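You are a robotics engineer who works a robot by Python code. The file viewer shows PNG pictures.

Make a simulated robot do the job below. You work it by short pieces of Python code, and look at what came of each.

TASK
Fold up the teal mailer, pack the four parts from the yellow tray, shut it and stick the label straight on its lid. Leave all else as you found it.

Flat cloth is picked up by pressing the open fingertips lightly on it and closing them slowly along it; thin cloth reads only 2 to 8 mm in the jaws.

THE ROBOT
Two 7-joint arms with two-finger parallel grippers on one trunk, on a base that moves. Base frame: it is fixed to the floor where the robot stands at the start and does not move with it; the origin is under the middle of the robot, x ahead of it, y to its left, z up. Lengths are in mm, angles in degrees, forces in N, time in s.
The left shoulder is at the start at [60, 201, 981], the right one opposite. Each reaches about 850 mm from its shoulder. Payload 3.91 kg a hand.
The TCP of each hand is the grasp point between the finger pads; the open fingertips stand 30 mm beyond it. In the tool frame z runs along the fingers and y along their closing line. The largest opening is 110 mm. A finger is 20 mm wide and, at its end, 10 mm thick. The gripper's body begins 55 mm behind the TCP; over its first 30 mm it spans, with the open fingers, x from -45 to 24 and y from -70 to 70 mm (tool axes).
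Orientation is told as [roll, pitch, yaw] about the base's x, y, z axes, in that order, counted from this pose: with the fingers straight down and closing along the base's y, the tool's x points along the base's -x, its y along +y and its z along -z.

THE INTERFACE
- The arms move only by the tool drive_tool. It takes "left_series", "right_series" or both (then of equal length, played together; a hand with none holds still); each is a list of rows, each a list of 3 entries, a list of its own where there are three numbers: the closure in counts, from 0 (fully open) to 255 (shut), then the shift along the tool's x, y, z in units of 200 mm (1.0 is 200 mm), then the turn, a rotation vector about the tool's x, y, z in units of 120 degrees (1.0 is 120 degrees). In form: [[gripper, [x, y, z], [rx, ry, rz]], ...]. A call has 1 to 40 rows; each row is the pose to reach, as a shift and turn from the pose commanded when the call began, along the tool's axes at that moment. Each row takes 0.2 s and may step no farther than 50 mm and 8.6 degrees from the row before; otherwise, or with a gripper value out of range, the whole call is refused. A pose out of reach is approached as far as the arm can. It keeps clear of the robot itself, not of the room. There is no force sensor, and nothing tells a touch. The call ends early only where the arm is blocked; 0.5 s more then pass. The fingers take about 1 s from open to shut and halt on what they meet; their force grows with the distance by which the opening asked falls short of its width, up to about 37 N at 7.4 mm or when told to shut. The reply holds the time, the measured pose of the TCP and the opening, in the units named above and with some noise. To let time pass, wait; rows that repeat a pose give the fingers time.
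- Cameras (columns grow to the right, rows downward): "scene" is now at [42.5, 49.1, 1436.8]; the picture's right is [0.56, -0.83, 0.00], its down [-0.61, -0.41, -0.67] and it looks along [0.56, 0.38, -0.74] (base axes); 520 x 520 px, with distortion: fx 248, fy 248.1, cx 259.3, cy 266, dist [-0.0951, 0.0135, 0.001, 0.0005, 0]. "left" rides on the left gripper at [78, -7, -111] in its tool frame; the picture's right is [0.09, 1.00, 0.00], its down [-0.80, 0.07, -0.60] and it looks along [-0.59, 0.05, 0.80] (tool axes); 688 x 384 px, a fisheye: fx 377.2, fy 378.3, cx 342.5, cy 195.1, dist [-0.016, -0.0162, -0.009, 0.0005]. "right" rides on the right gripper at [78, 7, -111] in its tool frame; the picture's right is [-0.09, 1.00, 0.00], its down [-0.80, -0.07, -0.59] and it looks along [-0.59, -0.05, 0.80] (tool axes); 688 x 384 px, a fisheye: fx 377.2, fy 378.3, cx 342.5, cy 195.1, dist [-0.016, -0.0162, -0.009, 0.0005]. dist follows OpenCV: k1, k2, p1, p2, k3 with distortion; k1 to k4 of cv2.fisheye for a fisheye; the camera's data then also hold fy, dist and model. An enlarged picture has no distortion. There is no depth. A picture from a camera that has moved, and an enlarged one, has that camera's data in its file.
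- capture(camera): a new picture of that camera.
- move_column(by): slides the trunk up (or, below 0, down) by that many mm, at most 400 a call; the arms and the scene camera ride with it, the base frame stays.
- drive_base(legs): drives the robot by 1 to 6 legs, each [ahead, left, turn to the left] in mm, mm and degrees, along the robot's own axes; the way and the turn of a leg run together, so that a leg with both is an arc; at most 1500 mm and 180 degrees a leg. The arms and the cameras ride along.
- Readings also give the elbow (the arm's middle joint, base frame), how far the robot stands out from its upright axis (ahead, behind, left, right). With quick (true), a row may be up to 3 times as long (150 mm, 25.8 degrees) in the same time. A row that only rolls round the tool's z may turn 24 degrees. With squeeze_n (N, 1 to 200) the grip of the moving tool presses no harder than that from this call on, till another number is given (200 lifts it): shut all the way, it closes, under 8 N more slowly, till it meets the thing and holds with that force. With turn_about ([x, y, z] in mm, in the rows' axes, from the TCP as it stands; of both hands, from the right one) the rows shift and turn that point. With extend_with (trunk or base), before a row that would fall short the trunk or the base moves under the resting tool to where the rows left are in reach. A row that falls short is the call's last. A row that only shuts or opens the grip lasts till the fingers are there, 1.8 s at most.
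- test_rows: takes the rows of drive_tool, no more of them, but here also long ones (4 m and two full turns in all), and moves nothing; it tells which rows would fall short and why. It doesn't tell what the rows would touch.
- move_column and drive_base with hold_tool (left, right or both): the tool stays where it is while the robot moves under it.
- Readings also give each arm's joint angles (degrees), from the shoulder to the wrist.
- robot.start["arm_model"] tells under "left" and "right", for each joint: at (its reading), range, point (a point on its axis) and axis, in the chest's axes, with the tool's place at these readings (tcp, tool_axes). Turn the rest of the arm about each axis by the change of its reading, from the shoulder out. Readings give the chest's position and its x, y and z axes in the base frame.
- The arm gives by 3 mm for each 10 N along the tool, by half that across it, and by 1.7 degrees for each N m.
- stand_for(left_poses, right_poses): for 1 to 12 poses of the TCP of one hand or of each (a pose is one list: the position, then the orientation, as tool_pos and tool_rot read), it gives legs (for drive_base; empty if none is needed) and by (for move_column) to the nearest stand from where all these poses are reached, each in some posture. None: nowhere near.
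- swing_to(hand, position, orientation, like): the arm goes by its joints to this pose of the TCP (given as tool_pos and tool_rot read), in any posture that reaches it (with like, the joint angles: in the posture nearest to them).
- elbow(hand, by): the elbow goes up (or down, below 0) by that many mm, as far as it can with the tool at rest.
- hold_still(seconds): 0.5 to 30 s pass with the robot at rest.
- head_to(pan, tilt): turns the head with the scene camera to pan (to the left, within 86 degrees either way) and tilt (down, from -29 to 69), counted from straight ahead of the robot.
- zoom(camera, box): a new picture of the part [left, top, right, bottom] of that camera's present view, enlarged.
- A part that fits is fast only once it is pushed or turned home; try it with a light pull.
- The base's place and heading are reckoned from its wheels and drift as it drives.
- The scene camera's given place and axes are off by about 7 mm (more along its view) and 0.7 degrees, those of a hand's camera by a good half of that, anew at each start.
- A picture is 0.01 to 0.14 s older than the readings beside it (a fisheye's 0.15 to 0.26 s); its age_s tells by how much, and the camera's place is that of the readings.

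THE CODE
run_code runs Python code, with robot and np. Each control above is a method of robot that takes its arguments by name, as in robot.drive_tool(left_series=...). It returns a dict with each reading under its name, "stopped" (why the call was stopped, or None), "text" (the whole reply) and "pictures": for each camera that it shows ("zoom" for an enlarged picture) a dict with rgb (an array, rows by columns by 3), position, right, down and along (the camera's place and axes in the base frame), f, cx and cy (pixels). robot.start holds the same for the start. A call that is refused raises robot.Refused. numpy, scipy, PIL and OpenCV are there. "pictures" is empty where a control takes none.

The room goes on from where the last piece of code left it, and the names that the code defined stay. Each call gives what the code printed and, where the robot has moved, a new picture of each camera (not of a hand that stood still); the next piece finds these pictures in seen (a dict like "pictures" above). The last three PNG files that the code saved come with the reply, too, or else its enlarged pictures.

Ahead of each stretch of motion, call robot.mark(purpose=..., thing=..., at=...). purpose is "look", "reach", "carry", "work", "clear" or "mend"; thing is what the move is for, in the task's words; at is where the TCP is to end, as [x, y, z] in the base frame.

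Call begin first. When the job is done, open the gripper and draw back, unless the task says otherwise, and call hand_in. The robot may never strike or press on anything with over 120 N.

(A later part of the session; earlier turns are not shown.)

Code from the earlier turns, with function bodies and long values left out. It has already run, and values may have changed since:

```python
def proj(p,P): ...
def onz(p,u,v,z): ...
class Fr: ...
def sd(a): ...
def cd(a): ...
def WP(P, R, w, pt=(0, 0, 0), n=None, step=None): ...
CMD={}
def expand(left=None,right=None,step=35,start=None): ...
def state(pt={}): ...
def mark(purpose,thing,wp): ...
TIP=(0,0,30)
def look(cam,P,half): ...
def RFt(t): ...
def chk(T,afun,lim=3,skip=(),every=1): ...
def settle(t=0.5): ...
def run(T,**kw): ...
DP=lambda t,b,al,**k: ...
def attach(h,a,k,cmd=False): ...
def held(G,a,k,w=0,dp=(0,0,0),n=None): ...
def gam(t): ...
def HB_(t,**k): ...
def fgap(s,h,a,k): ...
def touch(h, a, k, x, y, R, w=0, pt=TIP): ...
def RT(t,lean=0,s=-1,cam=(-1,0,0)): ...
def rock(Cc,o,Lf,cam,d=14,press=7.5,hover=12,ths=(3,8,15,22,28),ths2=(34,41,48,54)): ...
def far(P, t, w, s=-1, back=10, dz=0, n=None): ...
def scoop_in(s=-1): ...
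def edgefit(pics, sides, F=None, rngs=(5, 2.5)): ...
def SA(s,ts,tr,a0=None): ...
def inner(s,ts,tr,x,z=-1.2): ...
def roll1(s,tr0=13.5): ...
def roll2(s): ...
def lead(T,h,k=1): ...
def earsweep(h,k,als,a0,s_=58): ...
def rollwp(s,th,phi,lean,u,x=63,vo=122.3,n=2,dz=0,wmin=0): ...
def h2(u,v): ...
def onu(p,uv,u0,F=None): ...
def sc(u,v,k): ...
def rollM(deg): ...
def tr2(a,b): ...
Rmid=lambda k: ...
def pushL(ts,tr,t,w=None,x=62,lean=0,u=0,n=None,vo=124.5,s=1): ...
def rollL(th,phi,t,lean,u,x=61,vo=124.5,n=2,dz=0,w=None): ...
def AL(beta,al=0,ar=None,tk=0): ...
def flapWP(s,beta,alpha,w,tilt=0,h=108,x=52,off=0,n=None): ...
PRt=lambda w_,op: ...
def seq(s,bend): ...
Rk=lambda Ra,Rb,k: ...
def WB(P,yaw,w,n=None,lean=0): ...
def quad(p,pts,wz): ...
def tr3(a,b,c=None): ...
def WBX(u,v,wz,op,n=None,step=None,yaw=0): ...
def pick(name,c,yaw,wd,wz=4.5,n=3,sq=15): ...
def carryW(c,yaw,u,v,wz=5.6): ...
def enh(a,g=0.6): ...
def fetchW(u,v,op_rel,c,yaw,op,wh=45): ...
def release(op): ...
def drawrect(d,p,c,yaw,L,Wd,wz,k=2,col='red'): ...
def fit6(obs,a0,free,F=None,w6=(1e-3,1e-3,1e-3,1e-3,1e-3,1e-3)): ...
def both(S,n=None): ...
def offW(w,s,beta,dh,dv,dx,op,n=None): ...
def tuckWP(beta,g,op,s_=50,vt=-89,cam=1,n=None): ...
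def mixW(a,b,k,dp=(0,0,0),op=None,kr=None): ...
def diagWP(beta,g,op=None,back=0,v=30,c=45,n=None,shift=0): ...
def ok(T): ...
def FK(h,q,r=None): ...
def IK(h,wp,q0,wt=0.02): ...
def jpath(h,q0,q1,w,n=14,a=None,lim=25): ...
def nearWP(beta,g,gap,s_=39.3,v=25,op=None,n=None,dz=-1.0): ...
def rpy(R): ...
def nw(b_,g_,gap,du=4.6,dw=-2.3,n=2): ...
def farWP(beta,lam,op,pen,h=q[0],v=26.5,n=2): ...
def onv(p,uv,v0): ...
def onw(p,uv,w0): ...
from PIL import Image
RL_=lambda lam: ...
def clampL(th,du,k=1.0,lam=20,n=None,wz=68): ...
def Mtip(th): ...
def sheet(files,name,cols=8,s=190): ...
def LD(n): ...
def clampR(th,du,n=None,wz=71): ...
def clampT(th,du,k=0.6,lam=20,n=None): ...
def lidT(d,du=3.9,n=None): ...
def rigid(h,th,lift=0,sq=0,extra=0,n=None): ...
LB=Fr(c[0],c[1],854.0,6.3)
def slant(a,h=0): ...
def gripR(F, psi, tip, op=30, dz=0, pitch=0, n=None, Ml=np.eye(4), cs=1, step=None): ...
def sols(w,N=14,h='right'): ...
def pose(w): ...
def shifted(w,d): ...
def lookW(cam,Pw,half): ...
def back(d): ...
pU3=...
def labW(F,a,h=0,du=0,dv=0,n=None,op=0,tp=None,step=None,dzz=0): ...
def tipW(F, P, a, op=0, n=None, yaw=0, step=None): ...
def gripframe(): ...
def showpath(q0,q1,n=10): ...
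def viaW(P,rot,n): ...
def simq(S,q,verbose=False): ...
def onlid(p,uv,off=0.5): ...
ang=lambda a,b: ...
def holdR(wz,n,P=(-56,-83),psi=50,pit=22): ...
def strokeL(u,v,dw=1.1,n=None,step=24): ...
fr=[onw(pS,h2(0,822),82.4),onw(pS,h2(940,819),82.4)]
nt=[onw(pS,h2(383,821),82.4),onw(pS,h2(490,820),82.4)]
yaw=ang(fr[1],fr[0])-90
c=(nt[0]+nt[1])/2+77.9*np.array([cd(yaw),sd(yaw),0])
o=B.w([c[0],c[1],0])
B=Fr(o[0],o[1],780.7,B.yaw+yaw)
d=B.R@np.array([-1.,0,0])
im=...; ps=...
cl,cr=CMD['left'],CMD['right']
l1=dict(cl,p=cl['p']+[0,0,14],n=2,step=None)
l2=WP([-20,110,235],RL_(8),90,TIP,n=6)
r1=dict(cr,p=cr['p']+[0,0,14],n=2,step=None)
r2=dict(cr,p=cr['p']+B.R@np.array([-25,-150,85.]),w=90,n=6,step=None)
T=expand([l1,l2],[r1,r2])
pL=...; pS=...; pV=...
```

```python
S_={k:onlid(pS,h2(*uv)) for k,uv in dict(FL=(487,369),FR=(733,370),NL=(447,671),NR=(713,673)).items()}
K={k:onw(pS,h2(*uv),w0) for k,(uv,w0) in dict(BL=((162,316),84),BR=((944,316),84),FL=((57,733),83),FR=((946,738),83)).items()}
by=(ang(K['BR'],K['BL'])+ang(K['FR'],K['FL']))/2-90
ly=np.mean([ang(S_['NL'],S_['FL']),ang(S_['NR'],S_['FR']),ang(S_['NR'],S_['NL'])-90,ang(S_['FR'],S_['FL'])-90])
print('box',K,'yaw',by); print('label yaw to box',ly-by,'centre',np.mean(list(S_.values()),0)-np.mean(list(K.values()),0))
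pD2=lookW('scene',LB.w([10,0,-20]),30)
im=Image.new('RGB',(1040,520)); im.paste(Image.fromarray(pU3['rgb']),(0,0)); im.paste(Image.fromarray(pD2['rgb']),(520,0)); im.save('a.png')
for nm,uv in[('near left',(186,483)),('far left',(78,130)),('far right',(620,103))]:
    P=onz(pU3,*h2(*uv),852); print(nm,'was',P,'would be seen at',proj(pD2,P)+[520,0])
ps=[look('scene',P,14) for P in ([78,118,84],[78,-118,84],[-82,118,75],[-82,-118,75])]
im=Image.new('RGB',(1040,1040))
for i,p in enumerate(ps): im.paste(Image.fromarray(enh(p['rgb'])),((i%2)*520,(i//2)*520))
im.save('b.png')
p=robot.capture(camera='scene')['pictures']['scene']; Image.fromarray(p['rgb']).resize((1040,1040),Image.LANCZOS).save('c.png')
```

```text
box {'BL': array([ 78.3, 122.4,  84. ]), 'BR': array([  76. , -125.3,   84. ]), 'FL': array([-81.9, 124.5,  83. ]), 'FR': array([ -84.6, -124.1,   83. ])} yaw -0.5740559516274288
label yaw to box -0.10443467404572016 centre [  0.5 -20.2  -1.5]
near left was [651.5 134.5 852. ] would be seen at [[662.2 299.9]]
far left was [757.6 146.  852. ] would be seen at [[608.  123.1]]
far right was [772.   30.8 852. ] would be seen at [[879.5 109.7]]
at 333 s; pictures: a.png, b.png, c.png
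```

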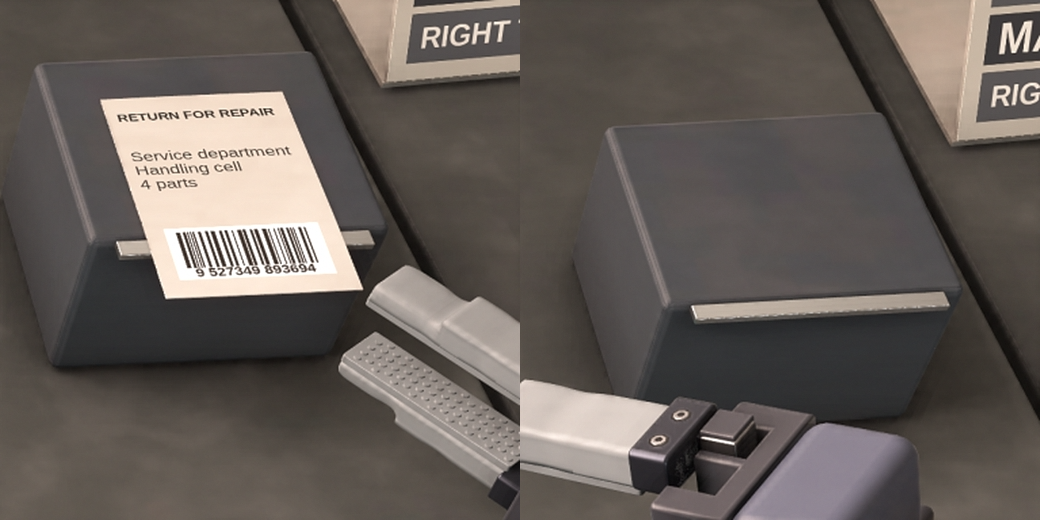

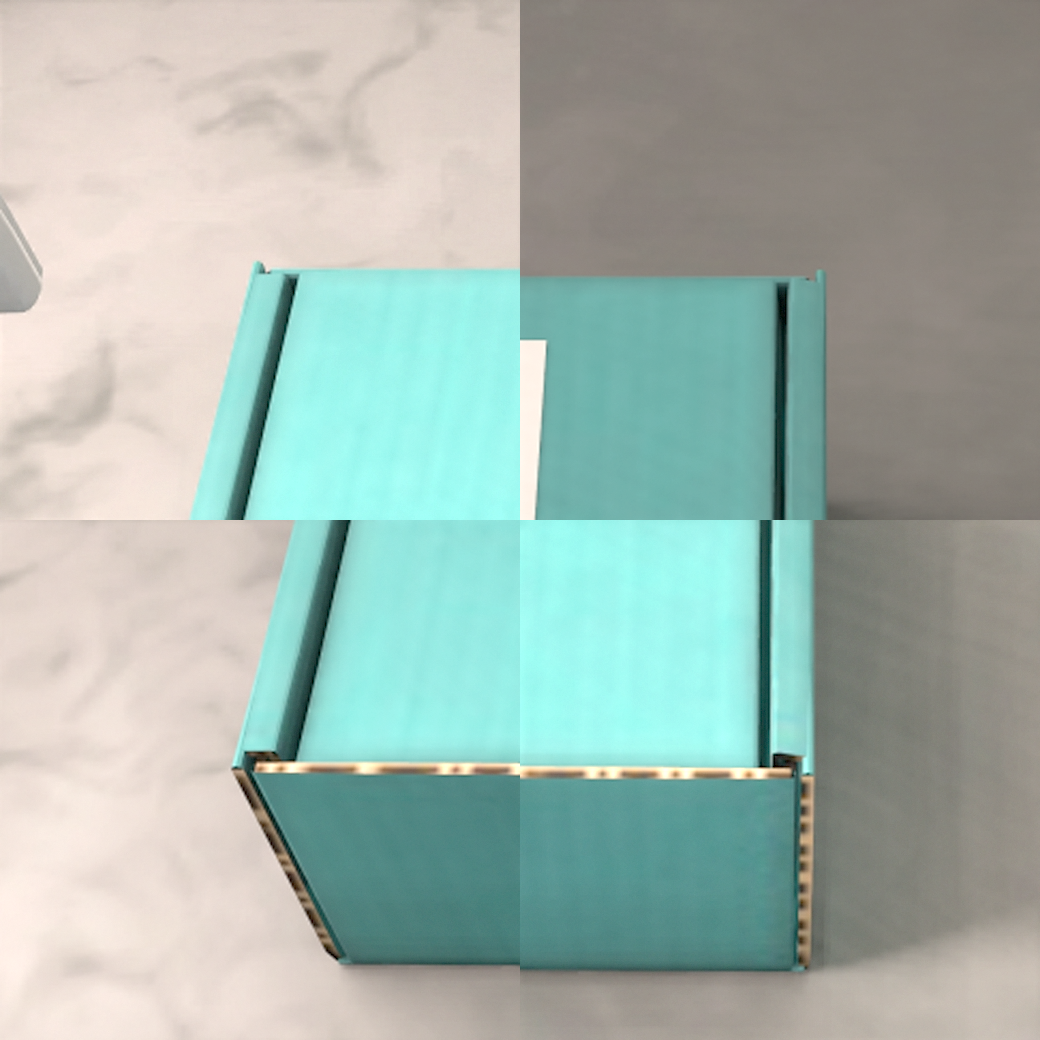

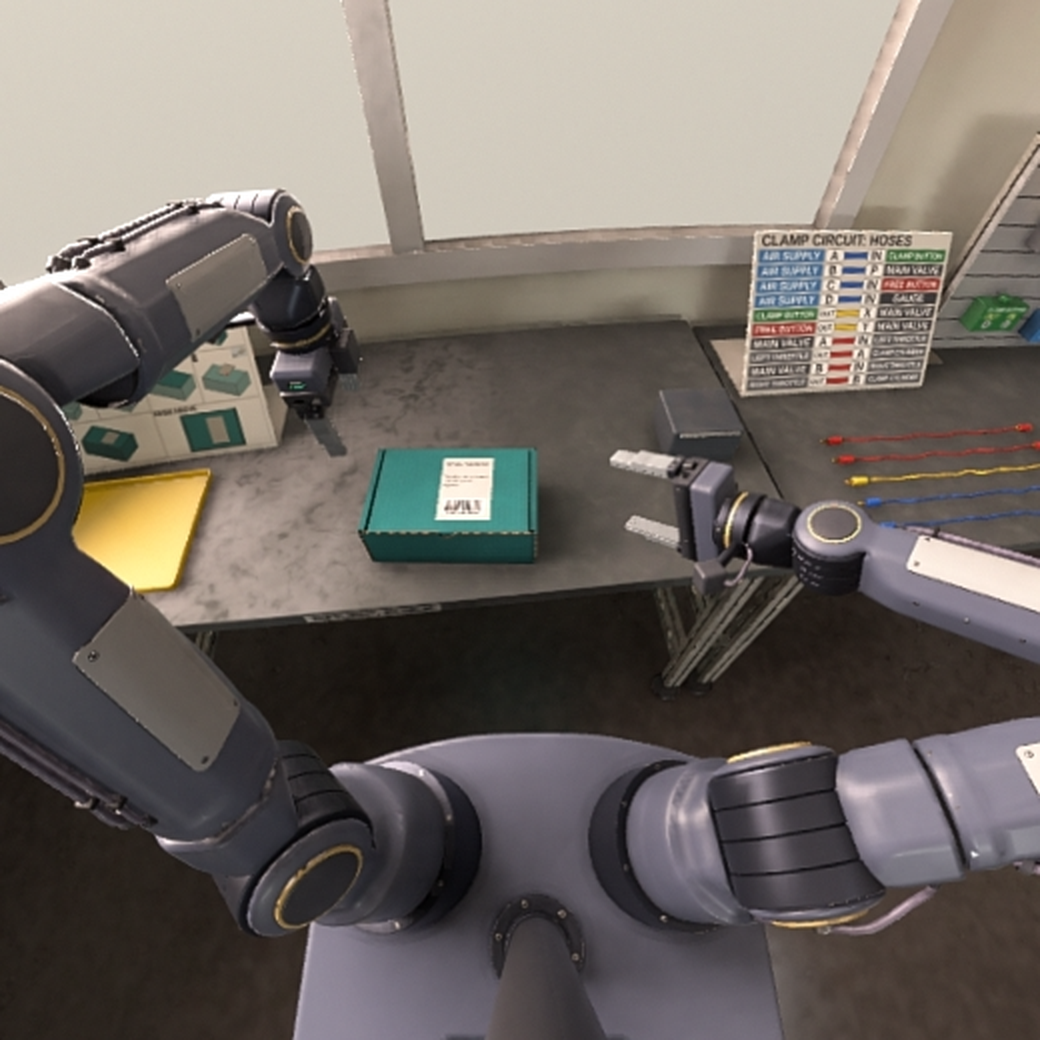

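Request:
hand_in()

```text
Handed in.
```

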